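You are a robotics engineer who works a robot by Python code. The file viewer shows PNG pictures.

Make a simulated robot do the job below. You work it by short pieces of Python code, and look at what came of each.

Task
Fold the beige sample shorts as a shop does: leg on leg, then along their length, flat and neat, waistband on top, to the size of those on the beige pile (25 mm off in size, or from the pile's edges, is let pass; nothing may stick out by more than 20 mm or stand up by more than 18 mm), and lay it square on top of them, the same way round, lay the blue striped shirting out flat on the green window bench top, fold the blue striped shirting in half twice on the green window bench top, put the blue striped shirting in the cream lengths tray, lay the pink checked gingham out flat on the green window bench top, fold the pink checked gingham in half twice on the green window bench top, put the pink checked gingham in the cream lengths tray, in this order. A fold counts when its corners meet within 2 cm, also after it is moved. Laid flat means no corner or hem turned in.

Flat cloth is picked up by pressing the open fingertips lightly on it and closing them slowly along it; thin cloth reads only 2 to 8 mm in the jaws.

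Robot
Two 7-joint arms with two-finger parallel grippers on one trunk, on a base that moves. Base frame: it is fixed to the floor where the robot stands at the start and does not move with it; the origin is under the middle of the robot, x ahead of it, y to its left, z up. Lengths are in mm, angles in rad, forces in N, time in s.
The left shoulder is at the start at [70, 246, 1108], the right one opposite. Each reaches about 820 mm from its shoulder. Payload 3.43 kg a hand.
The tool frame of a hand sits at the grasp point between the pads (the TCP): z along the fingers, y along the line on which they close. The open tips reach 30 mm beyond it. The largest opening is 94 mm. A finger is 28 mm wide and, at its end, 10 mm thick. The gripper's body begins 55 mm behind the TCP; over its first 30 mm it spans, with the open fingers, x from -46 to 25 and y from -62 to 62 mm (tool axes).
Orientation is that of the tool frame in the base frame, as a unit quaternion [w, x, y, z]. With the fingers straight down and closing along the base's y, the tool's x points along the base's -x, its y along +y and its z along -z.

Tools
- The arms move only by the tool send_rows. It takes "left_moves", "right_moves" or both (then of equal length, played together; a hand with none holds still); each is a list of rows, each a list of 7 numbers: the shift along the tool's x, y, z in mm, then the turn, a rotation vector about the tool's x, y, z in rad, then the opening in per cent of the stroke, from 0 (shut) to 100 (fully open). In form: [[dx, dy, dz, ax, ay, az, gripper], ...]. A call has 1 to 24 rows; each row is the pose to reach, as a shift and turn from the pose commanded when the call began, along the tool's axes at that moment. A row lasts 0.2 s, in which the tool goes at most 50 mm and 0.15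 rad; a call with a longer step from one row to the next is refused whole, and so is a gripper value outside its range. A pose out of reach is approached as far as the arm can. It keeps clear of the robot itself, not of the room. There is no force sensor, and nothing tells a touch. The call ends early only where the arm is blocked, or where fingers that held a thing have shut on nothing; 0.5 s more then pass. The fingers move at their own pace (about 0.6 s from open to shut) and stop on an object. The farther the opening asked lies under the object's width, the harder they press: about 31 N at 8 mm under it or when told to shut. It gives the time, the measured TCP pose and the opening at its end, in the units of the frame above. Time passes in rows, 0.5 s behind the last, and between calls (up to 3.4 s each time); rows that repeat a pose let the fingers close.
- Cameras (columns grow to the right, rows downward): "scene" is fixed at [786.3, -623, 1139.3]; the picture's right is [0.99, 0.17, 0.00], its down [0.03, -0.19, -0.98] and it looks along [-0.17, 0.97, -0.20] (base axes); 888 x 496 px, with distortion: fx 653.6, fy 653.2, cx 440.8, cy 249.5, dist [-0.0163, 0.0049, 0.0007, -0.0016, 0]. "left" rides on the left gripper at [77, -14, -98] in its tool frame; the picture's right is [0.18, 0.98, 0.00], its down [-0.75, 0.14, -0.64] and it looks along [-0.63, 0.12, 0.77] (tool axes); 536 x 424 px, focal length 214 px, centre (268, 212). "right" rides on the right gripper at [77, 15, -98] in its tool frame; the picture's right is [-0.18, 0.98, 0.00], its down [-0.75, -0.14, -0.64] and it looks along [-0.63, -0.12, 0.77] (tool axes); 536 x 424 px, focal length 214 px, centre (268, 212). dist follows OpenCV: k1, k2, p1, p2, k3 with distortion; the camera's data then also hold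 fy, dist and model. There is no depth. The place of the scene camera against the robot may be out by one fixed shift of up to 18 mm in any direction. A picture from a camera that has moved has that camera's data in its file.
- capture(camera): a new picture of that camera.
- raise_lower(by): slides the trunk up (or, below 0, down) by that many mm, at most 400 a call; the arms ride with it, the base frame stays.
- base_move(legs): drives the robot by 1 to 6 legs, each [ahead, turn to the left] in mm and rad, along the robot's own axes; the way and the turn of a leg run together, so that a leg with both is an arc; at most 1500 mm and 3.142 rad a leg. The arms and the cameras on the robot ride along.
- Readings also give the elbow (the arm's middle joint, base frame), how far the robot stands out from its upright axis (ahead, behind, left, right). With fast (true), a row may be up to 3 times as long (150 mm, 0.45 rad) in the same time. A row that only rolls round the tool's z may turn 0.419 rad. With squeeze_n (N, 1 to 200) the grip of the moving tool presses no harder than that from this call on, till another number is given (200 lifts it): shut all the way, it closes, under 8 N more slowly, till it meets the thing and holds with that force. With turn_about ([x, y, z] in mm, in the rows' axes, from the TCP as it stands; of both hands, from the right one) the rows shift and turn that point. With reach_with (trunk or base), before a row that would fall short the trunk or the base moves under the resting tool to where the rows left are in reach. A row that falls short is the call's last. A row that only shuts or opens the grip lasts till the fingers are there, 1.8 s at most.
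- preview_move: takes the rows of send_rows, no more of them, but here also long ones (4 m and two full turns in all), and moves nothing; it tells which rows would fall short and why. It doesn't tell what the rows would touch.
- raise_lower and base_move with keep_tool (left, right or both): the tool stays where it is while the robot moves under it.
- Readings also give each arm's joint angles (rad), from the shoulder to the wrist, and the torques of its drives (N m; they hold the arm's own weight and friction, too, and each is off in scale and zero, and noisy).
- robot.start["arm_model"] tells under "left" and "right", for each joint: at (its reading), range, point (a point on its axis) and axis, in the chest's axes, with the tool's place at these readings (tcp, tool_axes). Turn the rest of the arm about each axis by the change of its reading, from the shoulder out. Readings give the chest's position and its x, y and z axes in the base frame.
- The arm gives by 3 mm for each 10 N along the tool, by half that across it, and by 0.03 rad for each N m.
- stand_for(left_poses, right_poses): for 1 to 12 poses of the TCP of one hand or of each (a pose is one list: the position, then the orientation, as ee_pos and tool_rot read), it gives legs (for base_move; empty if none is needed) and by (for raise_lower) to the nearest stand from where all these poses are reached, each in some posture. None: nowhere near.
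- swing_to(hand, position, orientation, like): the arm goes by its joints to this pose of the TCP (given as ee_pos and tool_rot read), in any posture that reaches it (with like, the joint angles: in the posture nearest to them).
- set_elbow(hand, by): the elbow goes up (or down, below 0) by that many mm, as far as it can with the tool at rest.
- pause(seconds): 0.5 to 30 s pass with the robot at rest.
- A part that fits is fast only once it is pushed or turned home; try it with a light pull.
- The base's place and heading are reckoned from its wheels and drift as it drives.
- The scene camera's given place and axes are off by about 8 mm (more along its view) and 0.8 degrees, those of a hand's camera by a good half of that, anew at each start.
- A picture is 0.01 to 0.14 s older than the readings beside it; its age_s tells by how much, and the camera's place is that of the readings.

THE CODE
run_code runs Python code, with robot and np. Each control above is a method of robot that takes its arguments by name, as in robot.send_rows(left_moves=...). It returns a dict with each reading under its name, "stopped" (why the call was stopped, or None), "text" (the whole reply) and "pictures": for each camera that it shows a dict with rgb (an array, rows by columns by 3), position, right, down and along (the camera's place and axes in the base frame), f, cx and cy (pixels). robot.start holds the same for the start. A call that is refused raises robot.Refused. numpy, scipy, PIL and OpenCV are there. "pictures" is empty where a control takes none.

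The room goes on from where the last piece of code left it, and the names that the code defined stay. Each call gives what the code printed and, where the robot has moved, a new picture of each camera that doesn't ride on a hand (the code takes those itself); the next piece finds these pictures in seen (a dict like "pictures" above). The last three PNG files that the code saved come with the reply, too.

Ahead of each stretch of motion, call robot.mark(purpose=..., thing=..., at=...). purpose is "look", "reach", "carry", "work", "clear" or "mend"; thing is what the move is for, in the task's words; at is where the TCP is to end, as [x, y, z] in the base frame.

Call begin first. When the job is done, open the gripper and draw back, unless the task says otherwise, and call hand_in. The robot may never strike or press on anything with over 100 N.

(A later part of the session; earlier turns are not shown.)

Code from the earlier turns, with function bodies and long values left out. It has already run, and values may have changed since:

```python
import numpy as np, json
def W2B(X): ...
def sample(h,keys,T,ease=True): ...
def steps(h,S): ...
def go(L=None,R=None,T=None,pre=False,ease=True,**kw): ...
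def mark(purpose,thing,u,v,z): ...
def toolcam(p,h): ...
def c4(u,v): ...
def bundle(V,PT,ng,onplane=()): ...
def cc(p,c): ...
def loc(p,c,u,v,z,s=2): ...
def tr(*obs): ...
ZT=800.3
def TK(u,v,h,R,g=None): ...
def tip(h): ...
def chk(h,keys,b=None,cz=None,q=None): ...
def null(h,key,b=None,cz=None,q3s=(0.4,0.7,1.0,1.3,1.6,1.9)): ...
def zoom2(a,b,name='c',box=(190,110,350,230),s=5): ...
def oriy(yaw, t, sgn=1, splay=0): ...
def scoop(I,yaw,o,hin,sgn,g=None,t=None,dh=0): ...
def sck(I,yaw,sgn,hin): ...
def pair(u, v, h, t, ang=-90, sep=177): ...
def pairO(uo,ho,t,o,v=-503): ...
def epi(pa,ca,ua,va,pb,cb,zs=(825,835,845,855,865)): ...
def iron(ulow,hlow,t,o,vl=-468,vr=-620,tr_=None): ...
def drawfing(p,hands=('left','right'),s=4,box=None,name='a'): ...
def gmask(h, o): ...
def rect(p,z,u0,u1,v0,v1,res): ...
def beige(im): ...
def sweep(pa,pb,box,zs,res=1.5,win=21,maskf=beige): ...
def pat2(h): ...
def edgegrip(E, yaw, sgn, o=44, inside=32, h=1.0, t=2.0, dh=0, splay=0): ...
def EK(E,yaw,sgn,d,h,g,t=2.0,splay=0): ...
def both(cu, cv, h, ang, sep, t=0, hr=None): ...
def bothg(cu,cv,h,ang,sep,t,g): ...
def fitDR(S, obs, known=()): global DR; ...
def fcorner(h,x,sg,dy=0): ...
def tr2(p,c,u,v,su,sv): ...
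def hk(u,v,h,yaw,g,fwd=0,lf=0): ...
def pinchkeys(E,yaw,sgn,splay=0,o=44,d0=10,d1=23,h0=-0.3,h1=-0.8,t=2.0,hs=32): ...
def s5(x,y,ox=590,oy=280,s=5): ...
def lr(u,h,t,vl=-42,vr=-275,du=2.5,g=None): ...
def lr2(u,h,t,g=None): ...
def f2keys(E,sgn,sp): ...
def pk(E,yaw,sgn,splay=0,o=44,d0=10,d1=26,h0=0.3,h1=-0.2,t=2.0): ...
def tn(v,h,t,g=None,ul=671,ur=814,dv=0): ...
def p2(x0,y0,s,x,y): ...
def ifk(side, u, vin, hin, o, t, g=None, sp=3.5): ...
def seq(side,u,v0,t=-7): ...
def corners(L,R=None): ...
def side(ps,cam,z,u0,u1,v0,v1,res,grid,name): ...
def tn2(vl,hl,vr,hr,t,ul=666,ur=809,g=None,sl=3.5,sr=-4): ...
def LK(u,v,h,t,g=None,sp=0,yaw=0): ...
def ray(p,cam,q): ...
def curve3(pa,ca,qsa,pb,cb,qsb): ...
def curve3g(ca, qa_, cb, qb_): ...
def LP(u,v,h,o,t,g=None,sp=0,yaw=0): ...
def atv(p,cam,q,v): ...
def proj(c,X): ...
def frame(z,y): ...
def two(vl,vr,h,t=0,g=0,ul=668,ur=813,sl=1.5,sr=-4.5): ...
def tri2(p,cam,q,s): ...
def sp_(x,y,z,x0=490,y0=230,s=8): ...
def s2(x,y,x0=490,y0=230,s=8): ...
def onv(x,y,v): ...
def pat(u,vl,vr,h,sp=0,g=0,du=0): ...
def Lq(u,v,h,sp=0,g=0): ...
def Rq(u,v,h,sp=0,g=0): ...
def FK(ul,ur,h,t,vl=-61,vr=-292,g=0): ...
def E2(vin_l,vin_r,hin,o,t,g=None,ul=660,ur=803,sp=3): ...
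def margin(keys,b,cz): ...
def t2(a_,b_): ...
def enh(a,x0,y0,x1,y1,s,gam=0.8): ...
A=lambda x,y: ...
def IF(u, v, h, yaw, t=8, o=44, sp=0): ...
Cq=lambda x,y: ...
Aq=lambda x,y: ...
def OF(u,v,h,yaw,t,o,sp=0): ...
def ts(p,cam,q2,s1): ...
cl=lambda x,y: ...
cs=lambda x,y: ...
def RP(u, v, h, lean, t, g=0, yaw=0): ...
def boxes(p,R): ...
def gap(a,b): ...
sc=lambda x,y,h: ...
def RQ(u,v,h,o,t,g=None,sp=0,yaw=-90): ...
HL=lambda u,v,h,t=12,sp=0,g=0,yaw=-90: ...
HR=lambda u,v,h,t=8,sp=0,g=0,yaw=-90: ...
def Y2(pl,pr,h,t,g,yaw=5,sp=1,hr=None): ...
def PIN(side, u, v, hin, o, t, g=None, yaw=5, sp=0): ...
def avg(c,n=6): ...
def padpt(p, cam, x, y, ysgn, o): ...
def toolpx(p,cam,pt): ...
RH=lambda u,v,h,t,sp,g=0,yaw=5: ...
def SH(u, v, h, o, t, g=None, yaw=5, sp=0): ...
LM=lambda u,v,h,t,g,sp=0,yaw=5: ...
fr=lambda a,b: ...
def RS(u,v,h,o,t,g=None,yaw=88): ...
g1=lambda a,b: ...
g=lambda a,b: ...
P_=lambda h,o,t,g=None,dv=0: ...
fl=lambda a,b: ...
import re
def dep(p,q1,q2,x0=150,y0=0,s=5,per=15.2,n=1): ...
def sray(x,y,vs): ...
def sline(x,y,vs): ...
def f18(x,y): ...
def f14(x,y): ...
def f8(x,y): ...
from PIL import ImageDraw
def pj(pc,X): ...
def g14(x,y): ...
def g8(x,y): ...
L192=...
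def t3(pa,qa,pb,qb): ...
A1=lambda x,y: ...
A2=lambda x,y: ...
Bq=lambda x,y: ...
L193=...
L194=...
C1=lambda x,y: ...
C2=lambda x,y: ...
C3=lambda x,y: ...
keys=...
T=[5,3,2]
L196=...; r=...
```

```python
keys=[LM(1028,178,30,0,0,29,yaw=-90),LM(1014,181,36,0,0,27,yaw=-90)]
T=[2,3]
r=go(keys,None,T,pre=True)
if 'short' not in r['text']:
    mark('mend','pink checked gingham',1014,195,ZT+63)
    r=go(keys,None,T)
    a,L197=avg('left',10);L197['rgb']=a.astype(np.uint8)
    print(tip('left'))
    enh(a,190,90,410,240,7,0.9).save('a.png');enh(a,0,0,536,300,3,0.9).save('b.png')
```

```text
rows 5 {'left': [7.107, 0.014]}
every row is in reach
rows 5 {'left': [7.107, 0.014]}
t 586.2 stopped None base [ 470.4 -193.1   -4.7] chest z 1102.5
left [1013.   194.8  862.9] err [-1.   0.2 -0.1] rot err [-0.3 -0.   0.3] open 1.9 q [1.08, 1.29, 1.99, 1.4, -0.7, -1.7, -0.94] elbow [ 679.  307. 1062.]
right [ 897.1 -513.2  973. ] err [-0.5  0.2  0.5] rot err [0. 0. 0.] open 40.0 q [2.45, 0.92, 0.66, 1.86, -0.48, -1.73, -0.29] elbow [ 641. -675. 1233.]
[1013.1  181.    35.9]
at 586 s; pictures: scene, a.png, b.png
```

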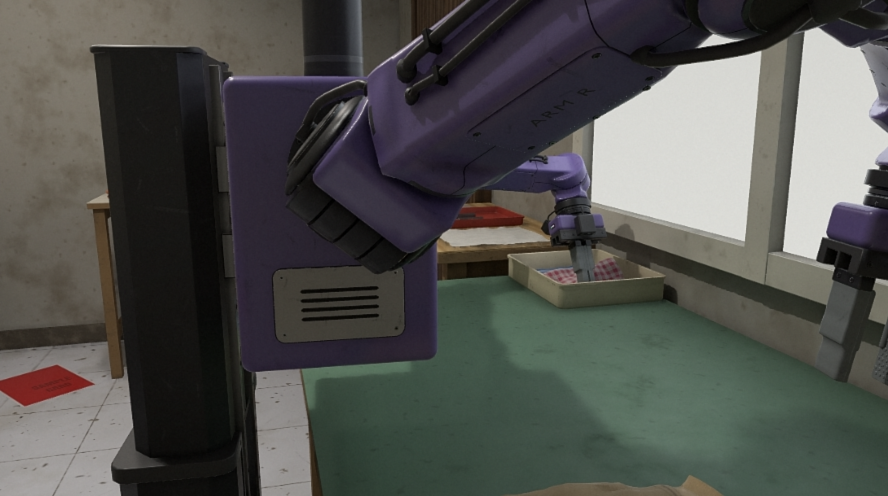

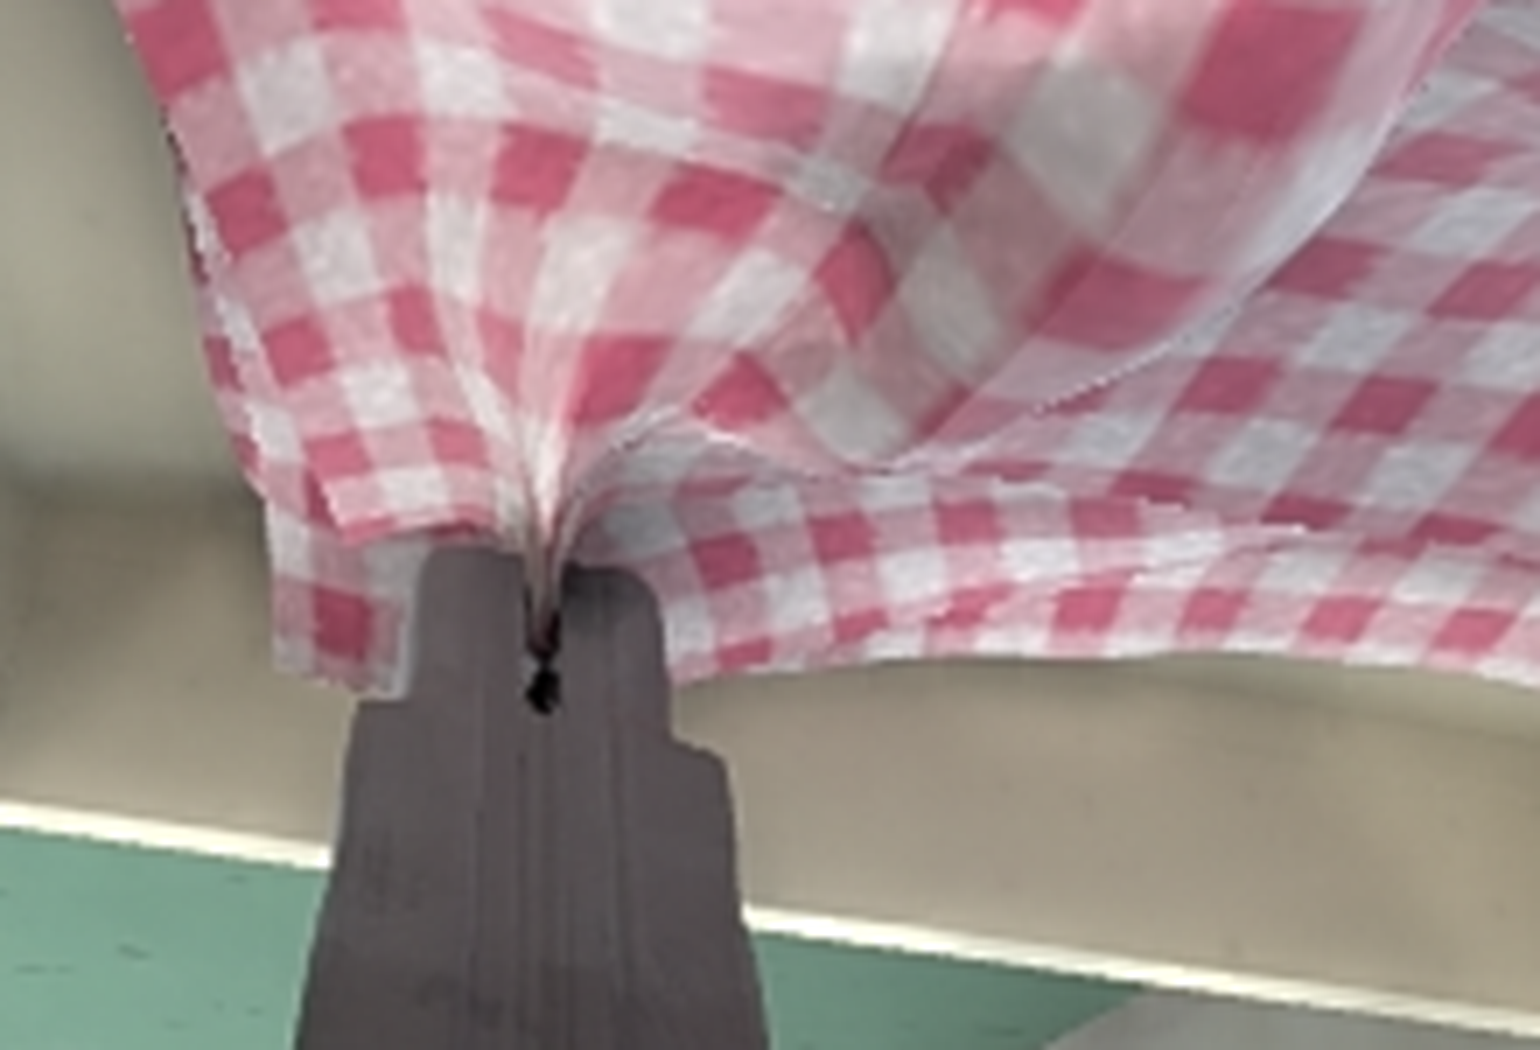

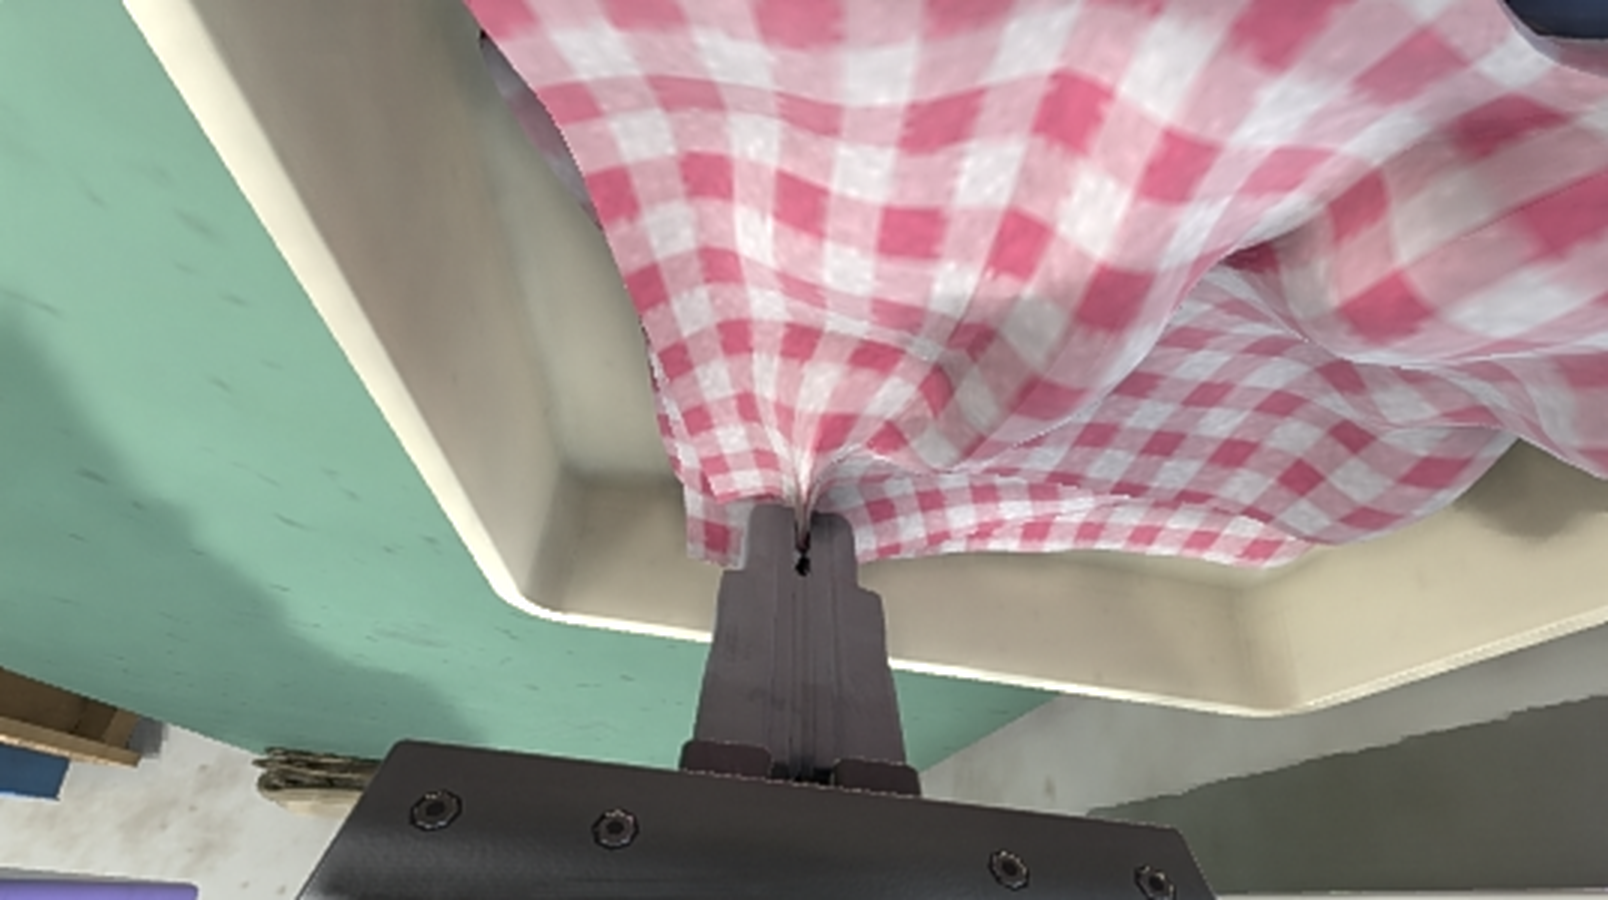

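```python
old={'FR':(985.6,162,28.5),'FR0':(992.6,162.4,21.3),'FR1':(1007.2,163.6,20.2),'FL':(1014.1,162.8,28.7),'kn':(1013.6,174.7,26.2),'s0':(1021.2,176.4,24.2),'s1':(1034,177.8,18.8),'s2':(1045.1,183.1,17.7),'s3':(1060.2,183.4,10.2),'B':(1155.4,179.6,12.8),'FR6':(1080.7,173.6,10.4),'FR10':(1141.2,184.3,11.3),'NL':(978.8,182.1,23)}
def ov(P,x0,y0,x1,y1,s,pts,name):
    im=enh(P['rgb'].astype(float),x0,y0,x1,y1,s,0.9);d=ImageDraw.Draw(im);pc=cc(P,'left')
    for n,X in pts.items():
        x,y=pj(pc,X);x=(x-x0+.5)*s;y=(y-y0+.5)*s
        d.ellipse([x-5,y-5,x+5,y+5],fill='blue');d.text((x+6,y-14),n,fill='black')
    im.save(name)
ov(L197,210,120,530,215,5,old,'a.png');ov(L196,180,130,500,225,5,old,'b.png');ov(L194,210,100,530,195,5,old,'c.png')
```

```text
at 586 s; pictures: a.png, b.png, c.png
```

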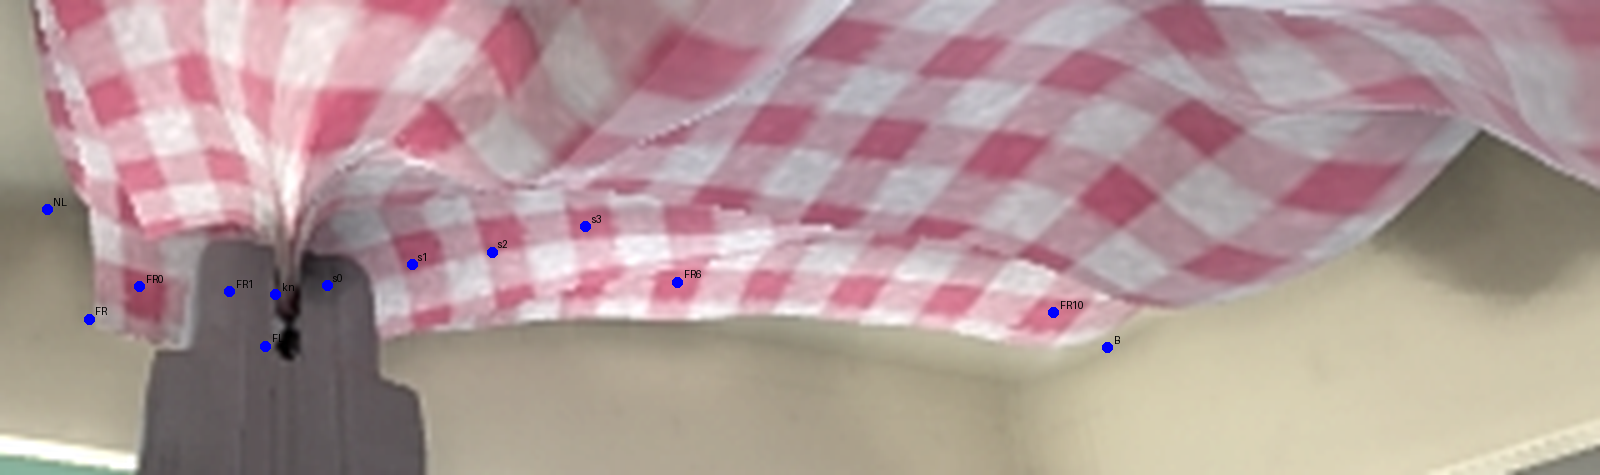

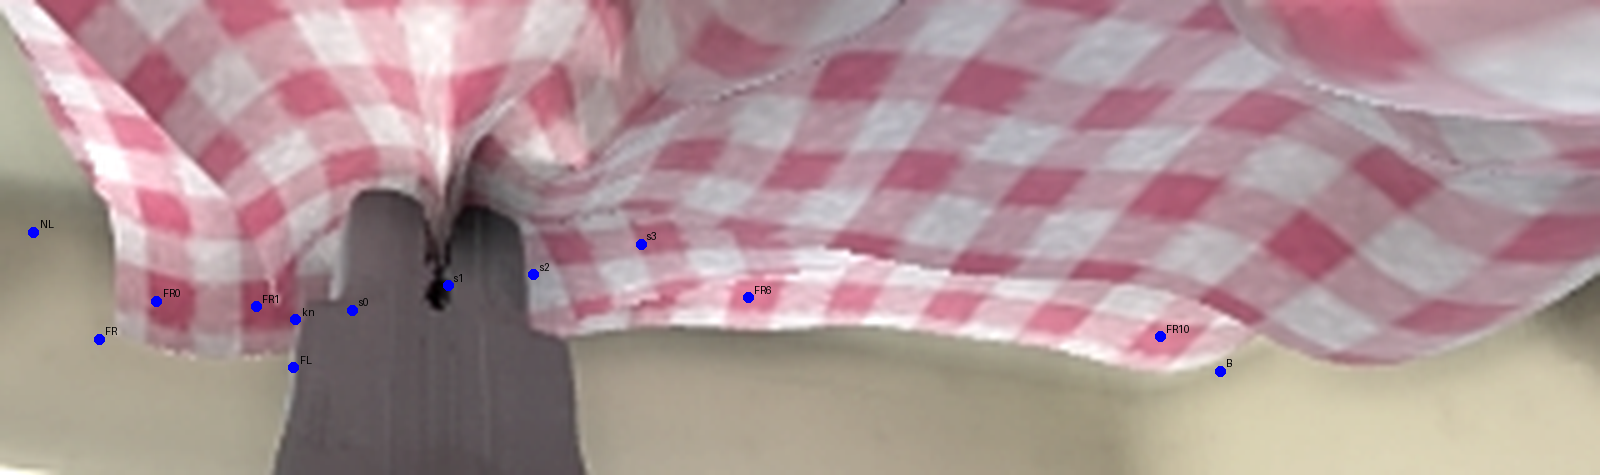

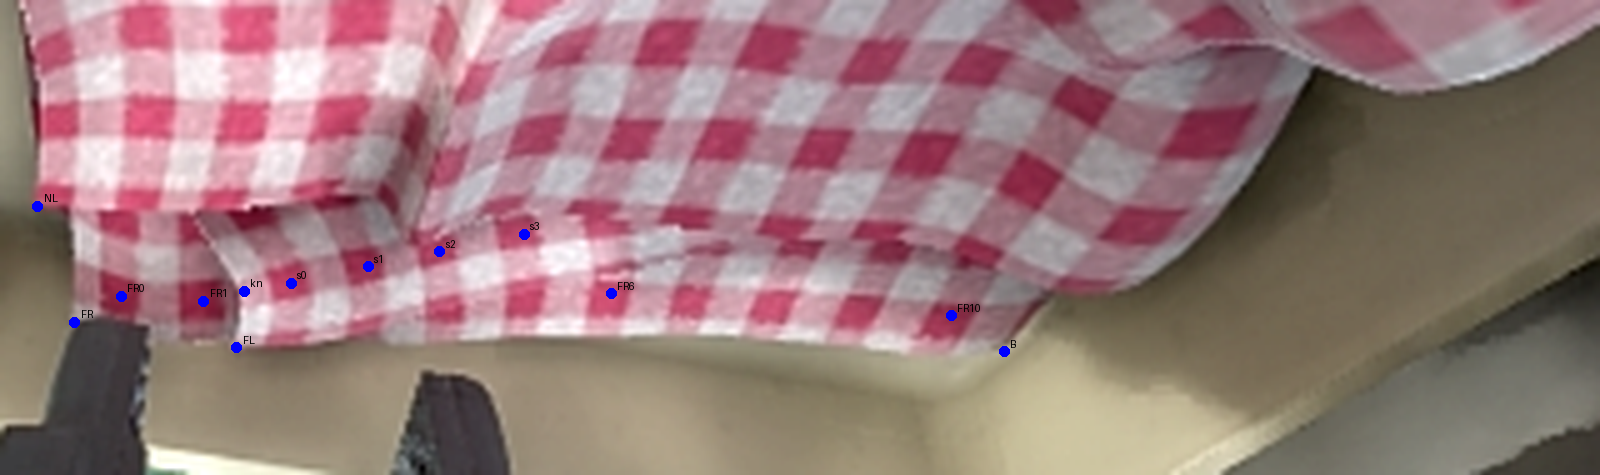

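```python
keys=[LM(1026,200,42,0,0,22,yaw=-90),LM(1034,208,31,0,0,20,yaw=-90),LM(1034,208,31,0,16,20,yaw=-90),LM(1031,194,44,0,26,22,yaw=-90)]
T=[3,3,3,3]
r=go(keys,None,T,pre=True)
if 'short' not in r['text']:
    mark('mend','pink checked gingham',1031,205,ZT+72)
    r=go(keys,None,T)
    a,L198=avg('left',10);L198['rgb']=a.astype(np.uint8)
    print(tip('left'))
    enh(a,190,70,410,220,7,0.9).save('a.png');enh(a,0,0,536,300,3,0.9).save('b.png')
```

```text
rows 12 {'left': [8.532, 0.034]}
every row is in reach
rows 12 {'left': [8.532, 0.034]}
t 589.4 stopped None base [ 470.4 -193.1   -4.7] chest z 1102.5
left [1030.   205.9  872.2] err [-1.   0.6  0.1] rot err [0.1 0.  0.1] open 25.7 q [1.16, 1.23, 1.95, 1.33, -0.76, -1.78, -0.88] elbow [ 695.  299. 1064.]
right [ 897.3 -513.2  972.9] err [-0.3  0.3  0.4] rot err [0. 0. 0.] open 40.0 q [2.45, 0.92, 0.66, 1.86, -0.48, -1.73, -0.29] elbow [ 641. -675. 1233.]
[1030.   194.7   44.1]
at 589 s; pictures: scene, a.png, b.png
```

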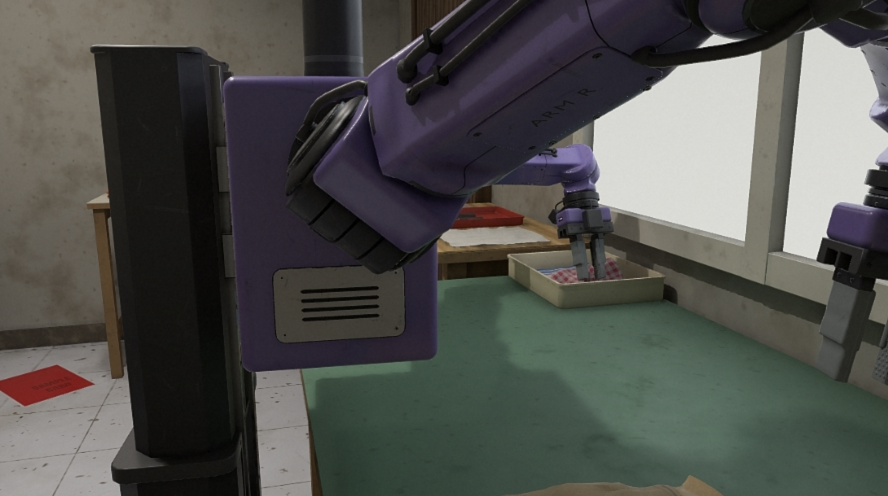

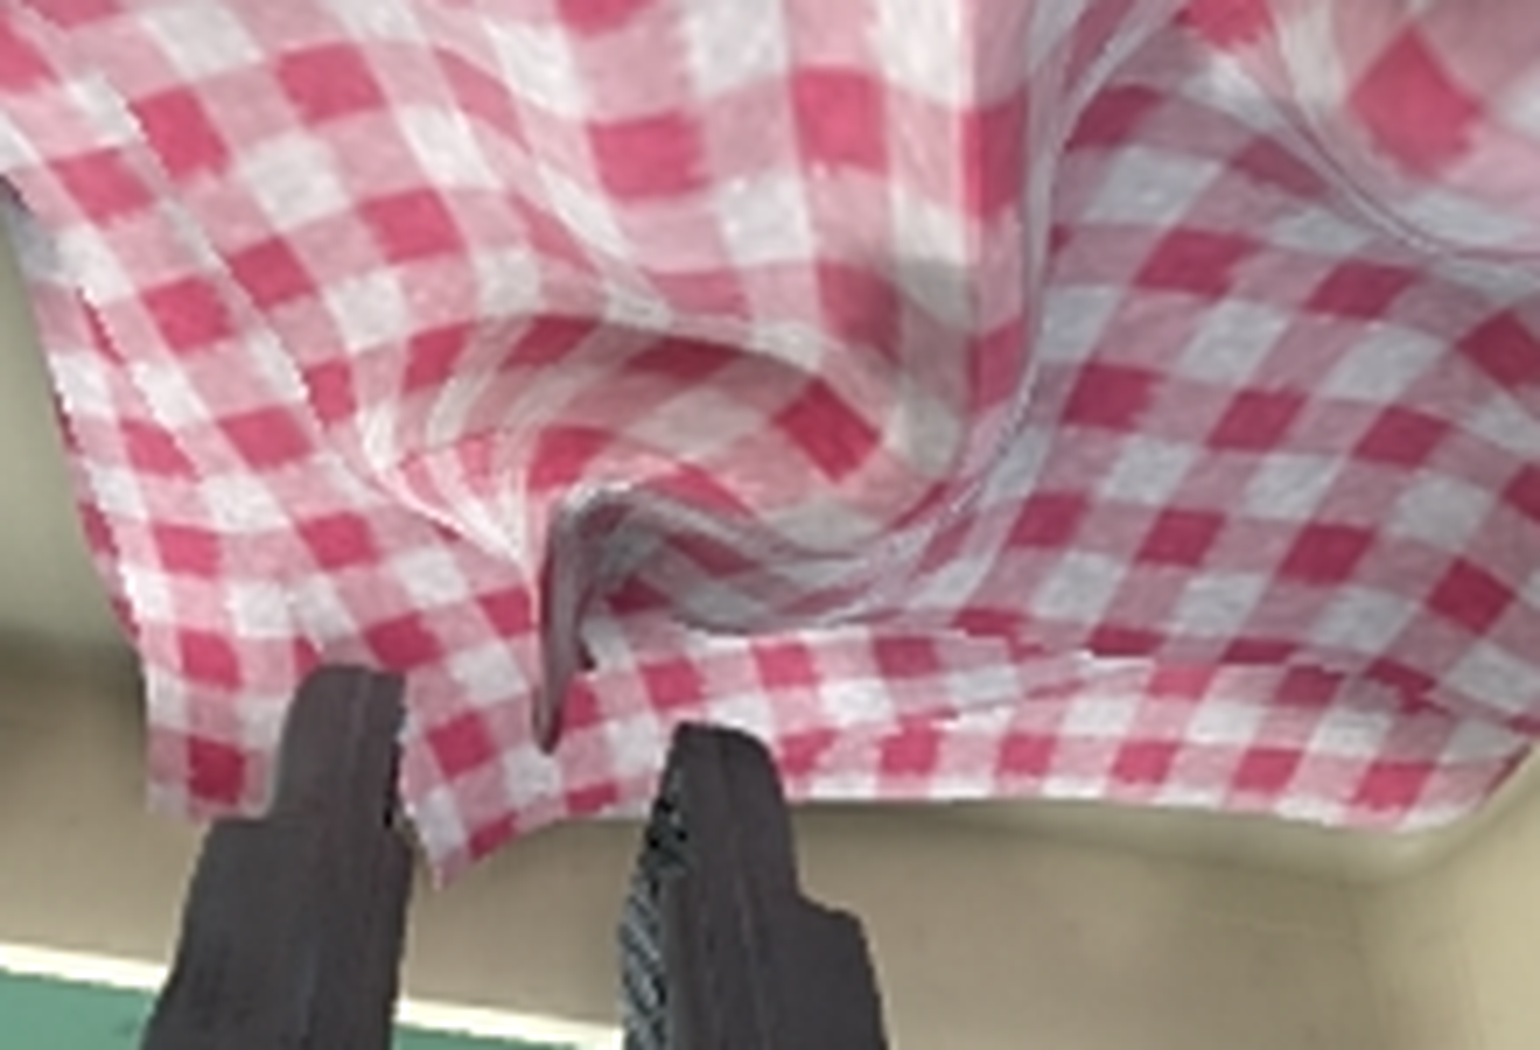

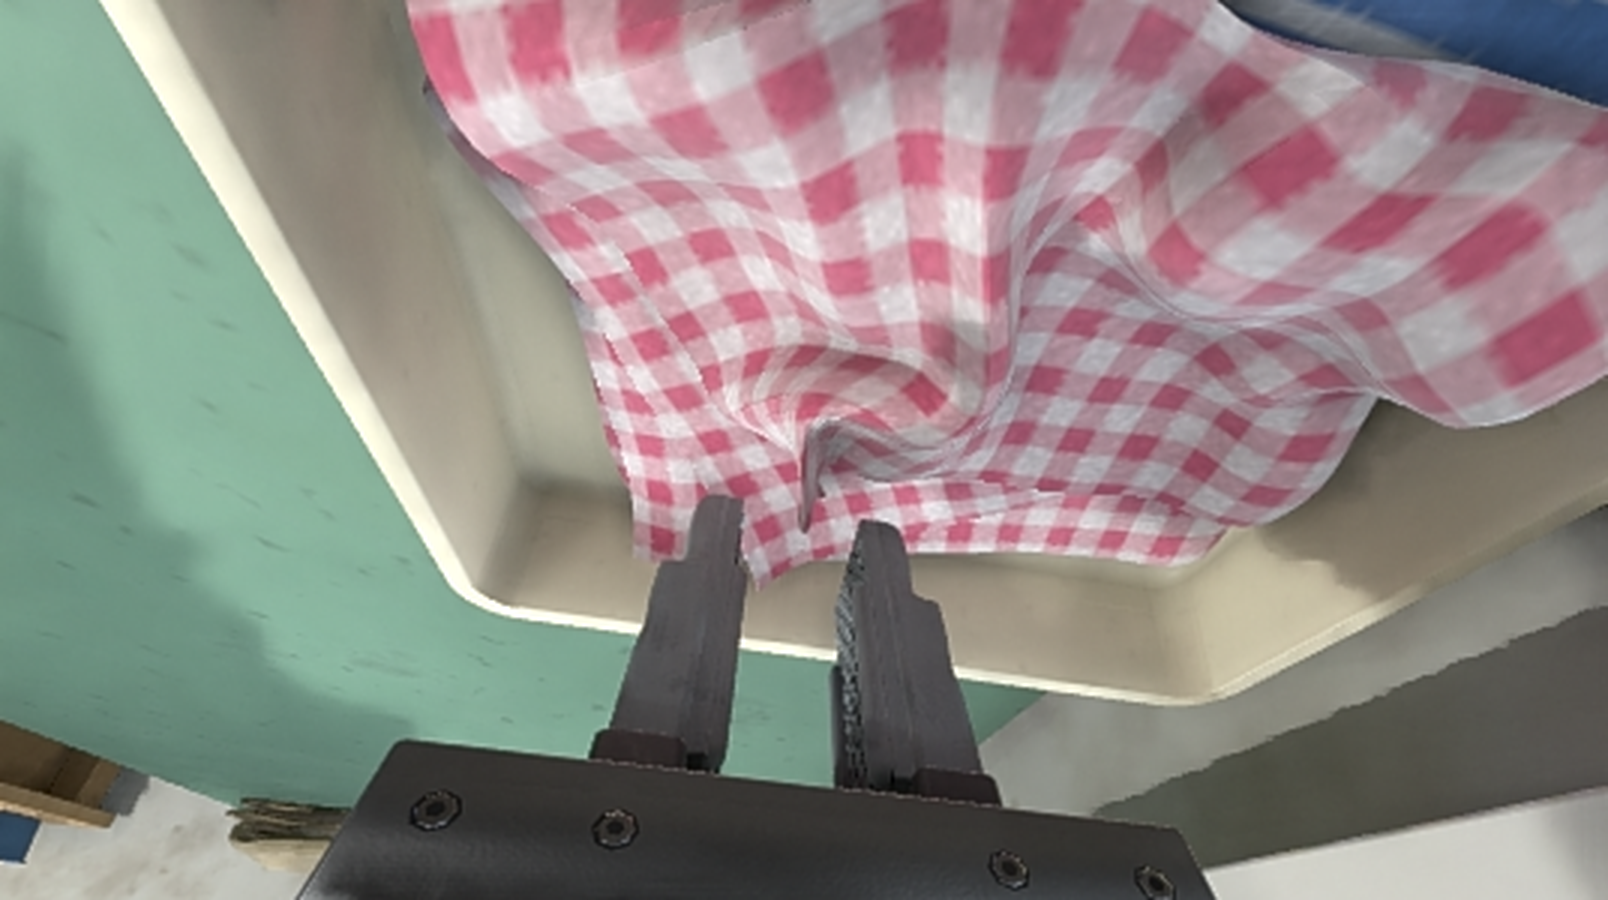

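```python
keys=[SH(1034,177,46,40,0,yaw=-90,sp=10)]
T=[4]
r=go(keys,None,T,pre=True)
if 'short' not in r['text']:
    mark('mend','pink checked gingham',1014,182,ZT+75)
    r=go(keys,None,T)
    a,L199=avg('left',10);L199['rgb']=a.astype(np.uint8)
    print(tip('left'),W2B(L199['position'])-[0,0,ZT],W2B(L198['position'])-[0,0,ZT])
    enh(a,190,50,410,200,7,0.9).save('a.png');enh(a,0,0,536,300,3,0.9).save('b.png')
```

```text
rows 4 {'left': [8.75, 0.063]}
every row is in reach
rows 4 {'left': [8.75, 0.063]}
t 590.7 stopped None base [ 470.4 -193.1   -4.7] chest z 1102.5
left [1012.7  182.7  875.7] err [-1.3  0.5 -0.1] rot err [-0.2 -0.1  0.1] open 39.7 q [1.22, 1.27, 1.9, 1.56, -0.95, -1.8, -0.66] elbow [ 689.  304. 1072.]
right [ 897.2 -513.4  973. ] err [-0.5  0.1  0.5] rot err [ 0.  -0.   0.2] open 40.0 q [2.45, 0.92, 0.66, 1.86, -0.48, -1.73, -0.29] elbow [ 641. -675. 1233.]
[1012.8  177.4   45.9] [998.10516386 274.94123349 158.2       ] [1015.67098617  313.09201181  134.        ]
at 591 s; pictures: scene, a.png, b.png
```

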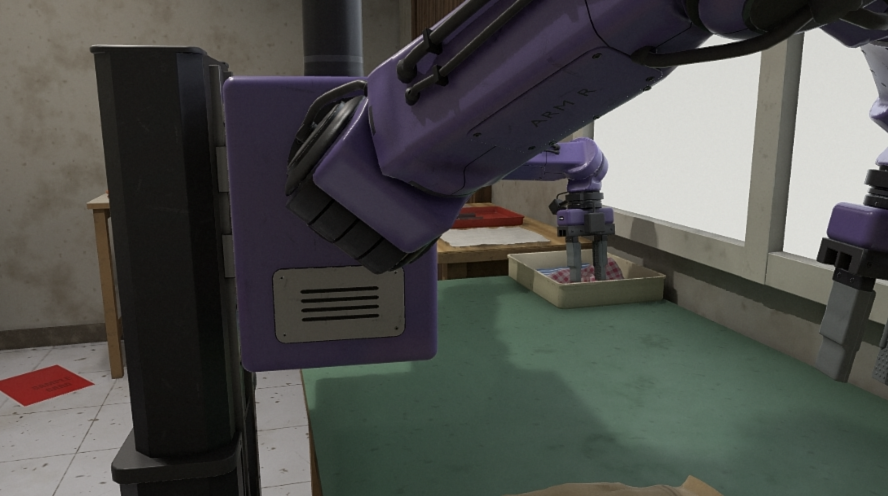

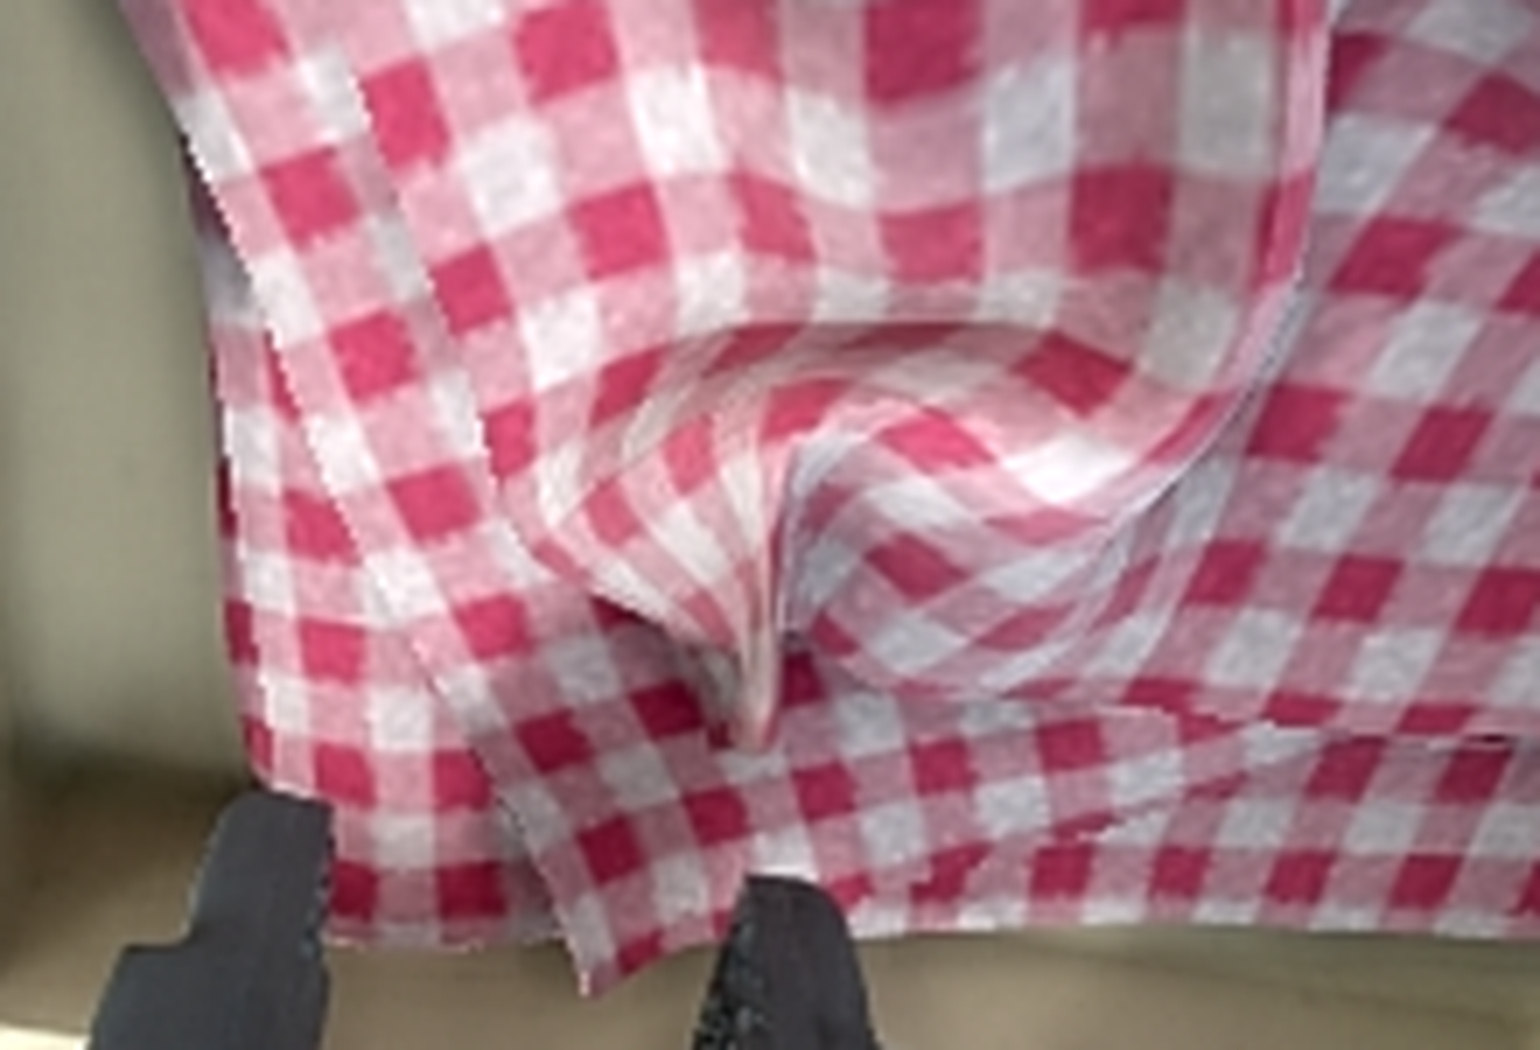

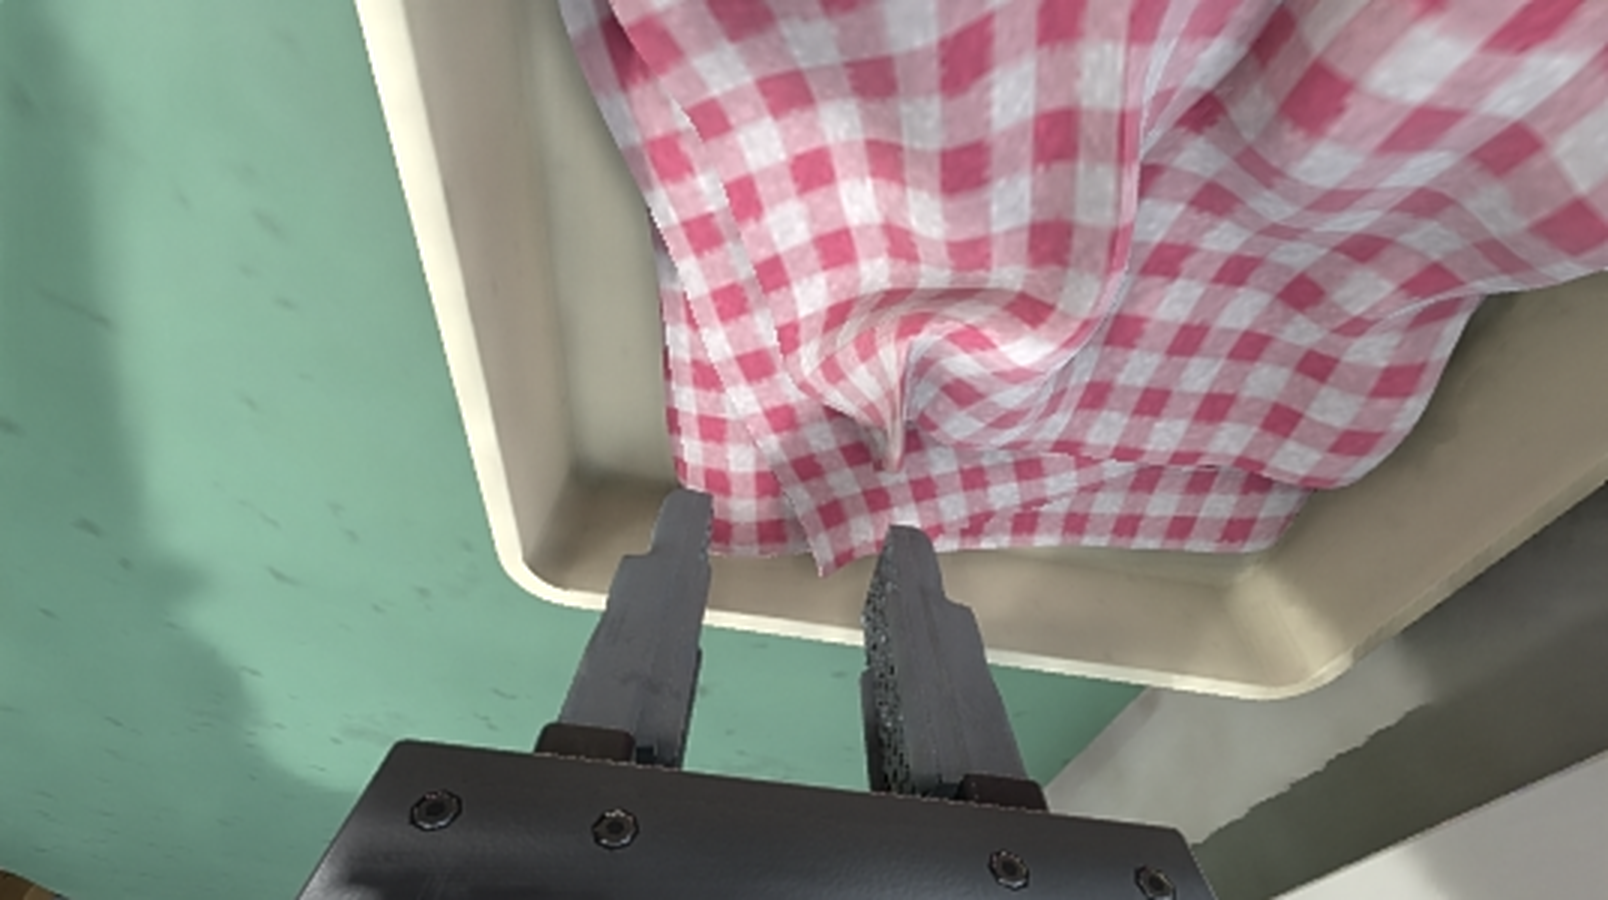

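```python
D1=lambda x,y:p2(190,70,7,x,y);D2=lambda x,y:p2(190,50,7,x,y)
for n,q1,q2 in (('FL',(440,888),(590,997)),('e0',(490,838),(637,955)),('s0',(458,742),(608,848)),('s2',(670,680),(825,787)),('t0',(398,640),(550,740)),('t1',(505,612),(668,708)),('q0',(335,540),(490,625)),('FR0',(213,768),(350,890)),('FRs0',(208,660),(345,768)),('FRt0',(187,550),(332,648)),('NR',(137,640),(258,778)),('fin',(545,750),(755,750)),('fin2',(570,455),(800,408)),('FR6',(905,755),(1062,873))):
    print(n,t3(L198,D1(*q1),L199,D2(*q2)))
for z in (8,12,16,20): print(z,[loc(L199,'left',*D2(*q),ZT+z)[:2].tolist() for q in ((420,660),(490,770),(545,880),(715,735))])
```

```text
FL (array([1024.3,  159.2,   32.8]), [0.3, 0.3])
e0 (array([1030. ,  159. ,   24.1]), [0.3, 0.3])
s0 (array([1024. ,  169.5,   17.6]), [0.2, 0.2])
s2 (array([1049.2,  177. ,    8.5]), [0.0, 0.0])
t0 (array([1014.9,  178.3,   10.7]), [0.1, 0.1])
t1 (array([1027.3,  184.5,    9.2]), [0.3, 0.3])
q0 (array([1006. ,  189.4,    7. ]), [0.3, 0.3])
FR0 (array([993.9, 158.4,  19.8]), [0.1, 0.1])
FRs0 (array([991.8, 170. ,  11.8]), [0.3, 0.3])
FRt0 (array([988.5, 181.9,   5.4]), [0.3, 0.3])
NR (array([9.801e+02, 1.575e+02, 3.000e-01]), [0.2, 0.2])
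fin (array([1030.8,  203.5,   42.8]), [0.4, 0.4])
fin2 (array([1027.7,  229.3,   30.7]), [0.4, 0.4])
FR6 (array([1082.8,  170.8,    8.9]), [0.1, 0.1])
8 [[998.5, 184.1], [1008.8, 170.7], [1018.5, 155.0], [1034.2, 181.2]]
12 [[998.6, 186.7], [1008.5, 173.7], [1018.0, 158.4], [1033.3, 183.9]]
16 [[998.6, 189.3], [1008.3, 176.6], [1017.5, 161.8], [1032.4, 186.6]]
20 [[998.6, 191.9], [1008.0, 179.6], [1017.0, 165.1], [1031.5, 189.2]]
at 591 s; pictures: none, as the robot has not moved
```

```python
import linecache
ks=sorted([k for k in linecache.cache if re.match(r'^code\d+$',k)],key=lambda k:int(k[4:]))
print(len(ks),ks[:3],ks[-3:])
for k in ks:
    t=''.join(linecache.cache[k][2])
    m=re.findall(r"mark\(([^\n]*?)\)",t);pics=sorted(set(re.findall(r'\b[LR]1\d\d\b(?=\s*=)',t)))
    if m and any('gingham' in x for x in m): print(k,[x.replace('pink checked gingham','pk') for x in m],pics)
```

```text
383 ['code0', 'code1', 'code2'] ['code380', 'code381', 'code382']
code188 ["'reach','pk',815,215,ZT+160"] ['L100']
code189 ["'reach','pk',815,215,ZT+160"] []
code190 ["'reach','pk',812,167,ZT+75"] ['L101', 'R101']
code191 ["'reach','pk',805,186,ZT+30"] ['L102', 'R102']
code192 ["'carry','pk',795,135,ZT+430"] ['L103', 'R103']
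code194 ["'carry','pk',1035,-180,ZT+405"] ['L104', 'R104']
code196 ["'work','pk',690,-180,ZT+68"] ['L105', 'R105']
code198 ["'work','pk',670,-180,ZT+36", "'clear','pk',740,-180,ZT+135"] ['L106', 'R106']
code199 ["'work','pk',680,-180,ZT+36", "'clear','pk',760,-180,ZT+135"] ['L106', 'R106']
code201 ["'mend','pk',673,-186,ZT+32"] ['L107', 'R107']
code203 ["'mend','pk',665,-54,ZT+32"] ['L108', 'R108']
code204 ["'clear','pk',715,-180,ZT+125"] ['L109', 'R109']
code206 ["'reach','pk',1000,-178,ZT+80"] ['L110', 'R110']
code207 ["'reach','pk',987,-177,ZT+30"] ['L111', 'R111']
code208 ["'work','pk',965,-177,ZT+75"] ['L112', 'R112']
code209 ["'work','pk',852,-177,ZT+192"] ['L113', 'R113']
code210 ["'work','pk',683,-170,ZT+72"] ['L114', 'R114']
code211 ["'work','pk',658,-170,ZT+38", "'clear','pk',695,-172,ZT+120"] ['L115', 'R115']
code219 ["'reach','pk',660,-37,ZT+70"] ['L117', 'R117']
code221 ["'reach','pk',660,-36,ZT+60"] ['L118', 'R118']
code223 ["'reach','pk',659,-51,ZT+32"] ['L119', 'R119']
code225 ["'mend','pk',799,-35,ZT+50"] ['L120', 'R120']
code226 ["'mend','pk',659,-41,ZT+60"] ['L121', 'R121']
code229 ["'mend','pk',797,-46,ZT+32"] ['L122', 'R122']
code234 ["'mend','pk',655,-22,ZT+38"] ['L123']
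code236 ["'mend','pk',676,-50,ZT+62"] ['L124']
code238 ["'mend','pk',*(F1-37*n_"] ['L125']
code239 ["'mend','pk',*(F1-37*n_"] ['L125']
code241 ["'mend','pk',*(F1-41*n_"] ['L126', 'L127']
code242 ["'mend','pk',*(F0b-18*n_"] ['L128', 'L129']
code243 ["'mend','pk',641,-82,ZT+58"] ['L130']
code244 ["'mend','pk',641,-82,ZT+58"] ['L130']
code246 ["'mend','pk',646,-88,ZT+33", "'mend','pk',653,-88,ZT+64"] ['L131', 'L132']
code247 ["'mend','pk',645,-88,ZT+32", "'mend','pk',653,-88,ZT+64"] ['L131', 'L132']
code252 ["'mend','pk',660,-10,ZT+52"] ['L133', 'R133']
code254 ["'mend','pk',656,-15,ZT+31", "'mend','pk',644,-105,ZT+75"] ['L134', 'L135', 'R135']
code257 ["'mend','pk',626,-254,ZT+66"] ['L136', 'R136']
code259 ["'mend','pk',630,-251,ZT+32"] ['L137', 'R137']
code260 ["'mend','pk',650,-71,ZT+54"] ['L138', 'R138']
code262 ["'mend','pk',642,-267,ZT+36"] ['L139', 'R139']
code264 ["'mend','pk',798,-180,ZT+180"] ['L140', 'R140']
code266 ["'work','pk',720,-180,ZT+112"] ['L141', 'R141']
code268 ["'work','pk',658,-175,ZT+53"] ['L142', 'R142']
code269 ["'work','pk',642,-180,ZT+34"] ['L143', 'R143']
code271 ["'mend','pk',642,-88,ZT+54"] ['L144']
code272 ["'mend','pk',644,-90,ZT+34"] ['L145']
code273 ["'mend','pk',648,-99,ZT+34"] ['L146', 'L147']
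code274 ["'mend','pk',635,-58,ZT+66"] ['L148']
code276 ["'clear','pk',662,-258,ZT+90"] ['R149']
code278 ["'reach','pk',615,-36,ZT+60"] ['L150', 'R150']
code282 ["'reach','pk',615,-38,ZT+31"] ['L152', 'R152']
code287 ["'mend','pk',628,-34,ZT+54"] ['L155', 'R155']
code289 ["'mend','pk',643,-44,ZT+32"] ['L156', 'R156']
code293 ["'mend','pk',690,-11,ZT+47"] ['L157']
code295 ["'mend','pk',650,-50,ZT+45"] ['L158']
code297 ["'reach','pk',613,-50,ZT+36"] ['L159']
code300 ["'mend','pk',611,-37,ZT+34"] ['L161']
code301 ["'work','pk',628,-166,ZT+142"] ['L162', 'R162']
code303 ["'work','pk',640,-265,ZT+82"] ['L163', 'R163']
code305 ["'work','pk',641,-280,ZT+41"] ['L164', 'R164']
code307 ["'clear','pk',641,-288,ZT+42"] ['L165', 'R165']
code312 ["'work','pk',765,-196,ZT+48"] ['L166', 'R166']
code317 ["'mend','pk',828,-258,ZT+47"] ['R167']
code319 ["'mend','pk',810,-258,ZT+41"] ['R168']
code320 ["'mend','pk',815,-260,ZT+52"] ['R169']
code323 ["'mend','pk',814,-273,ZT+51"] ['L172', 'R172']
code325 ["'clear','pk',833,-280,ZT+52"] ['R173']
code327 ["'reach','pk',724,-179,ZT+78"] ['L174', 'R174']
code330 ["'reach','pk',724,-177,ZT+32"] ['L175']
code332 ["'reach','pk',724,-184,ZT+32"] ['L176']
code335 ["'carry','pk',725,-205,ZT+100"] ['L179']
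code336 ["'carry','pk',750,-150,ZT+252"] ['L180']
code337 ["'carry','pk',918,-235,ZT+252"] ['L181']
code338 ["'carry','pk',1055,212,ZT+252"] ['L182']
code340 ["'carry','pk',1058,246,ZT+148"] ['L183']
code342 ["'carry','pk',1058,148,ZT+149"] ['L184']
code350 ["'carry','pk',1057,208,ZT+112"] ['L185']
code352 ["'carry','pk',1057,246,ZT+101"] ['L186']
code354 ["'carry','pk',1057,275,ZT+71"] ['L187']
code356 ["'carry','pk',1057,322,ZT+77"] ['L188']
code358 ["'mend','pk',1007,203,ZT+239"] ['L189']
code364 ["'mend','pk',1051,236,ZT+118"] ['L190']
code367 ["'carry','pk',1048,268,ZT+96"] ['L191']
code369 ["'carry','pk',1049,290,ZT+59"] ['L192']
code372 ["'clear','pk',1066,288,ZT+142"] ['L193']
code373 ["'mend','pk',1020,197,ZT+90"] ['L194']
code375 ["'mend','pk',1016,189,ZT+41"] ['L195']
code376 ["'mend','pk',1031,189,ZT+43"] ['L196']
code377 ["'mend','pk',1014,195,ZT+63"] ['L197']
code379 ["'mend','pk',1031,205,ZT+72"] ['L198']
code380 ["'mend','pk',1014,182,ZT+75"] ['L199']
at 591 s; pictures: none, as the robot has not moved
```

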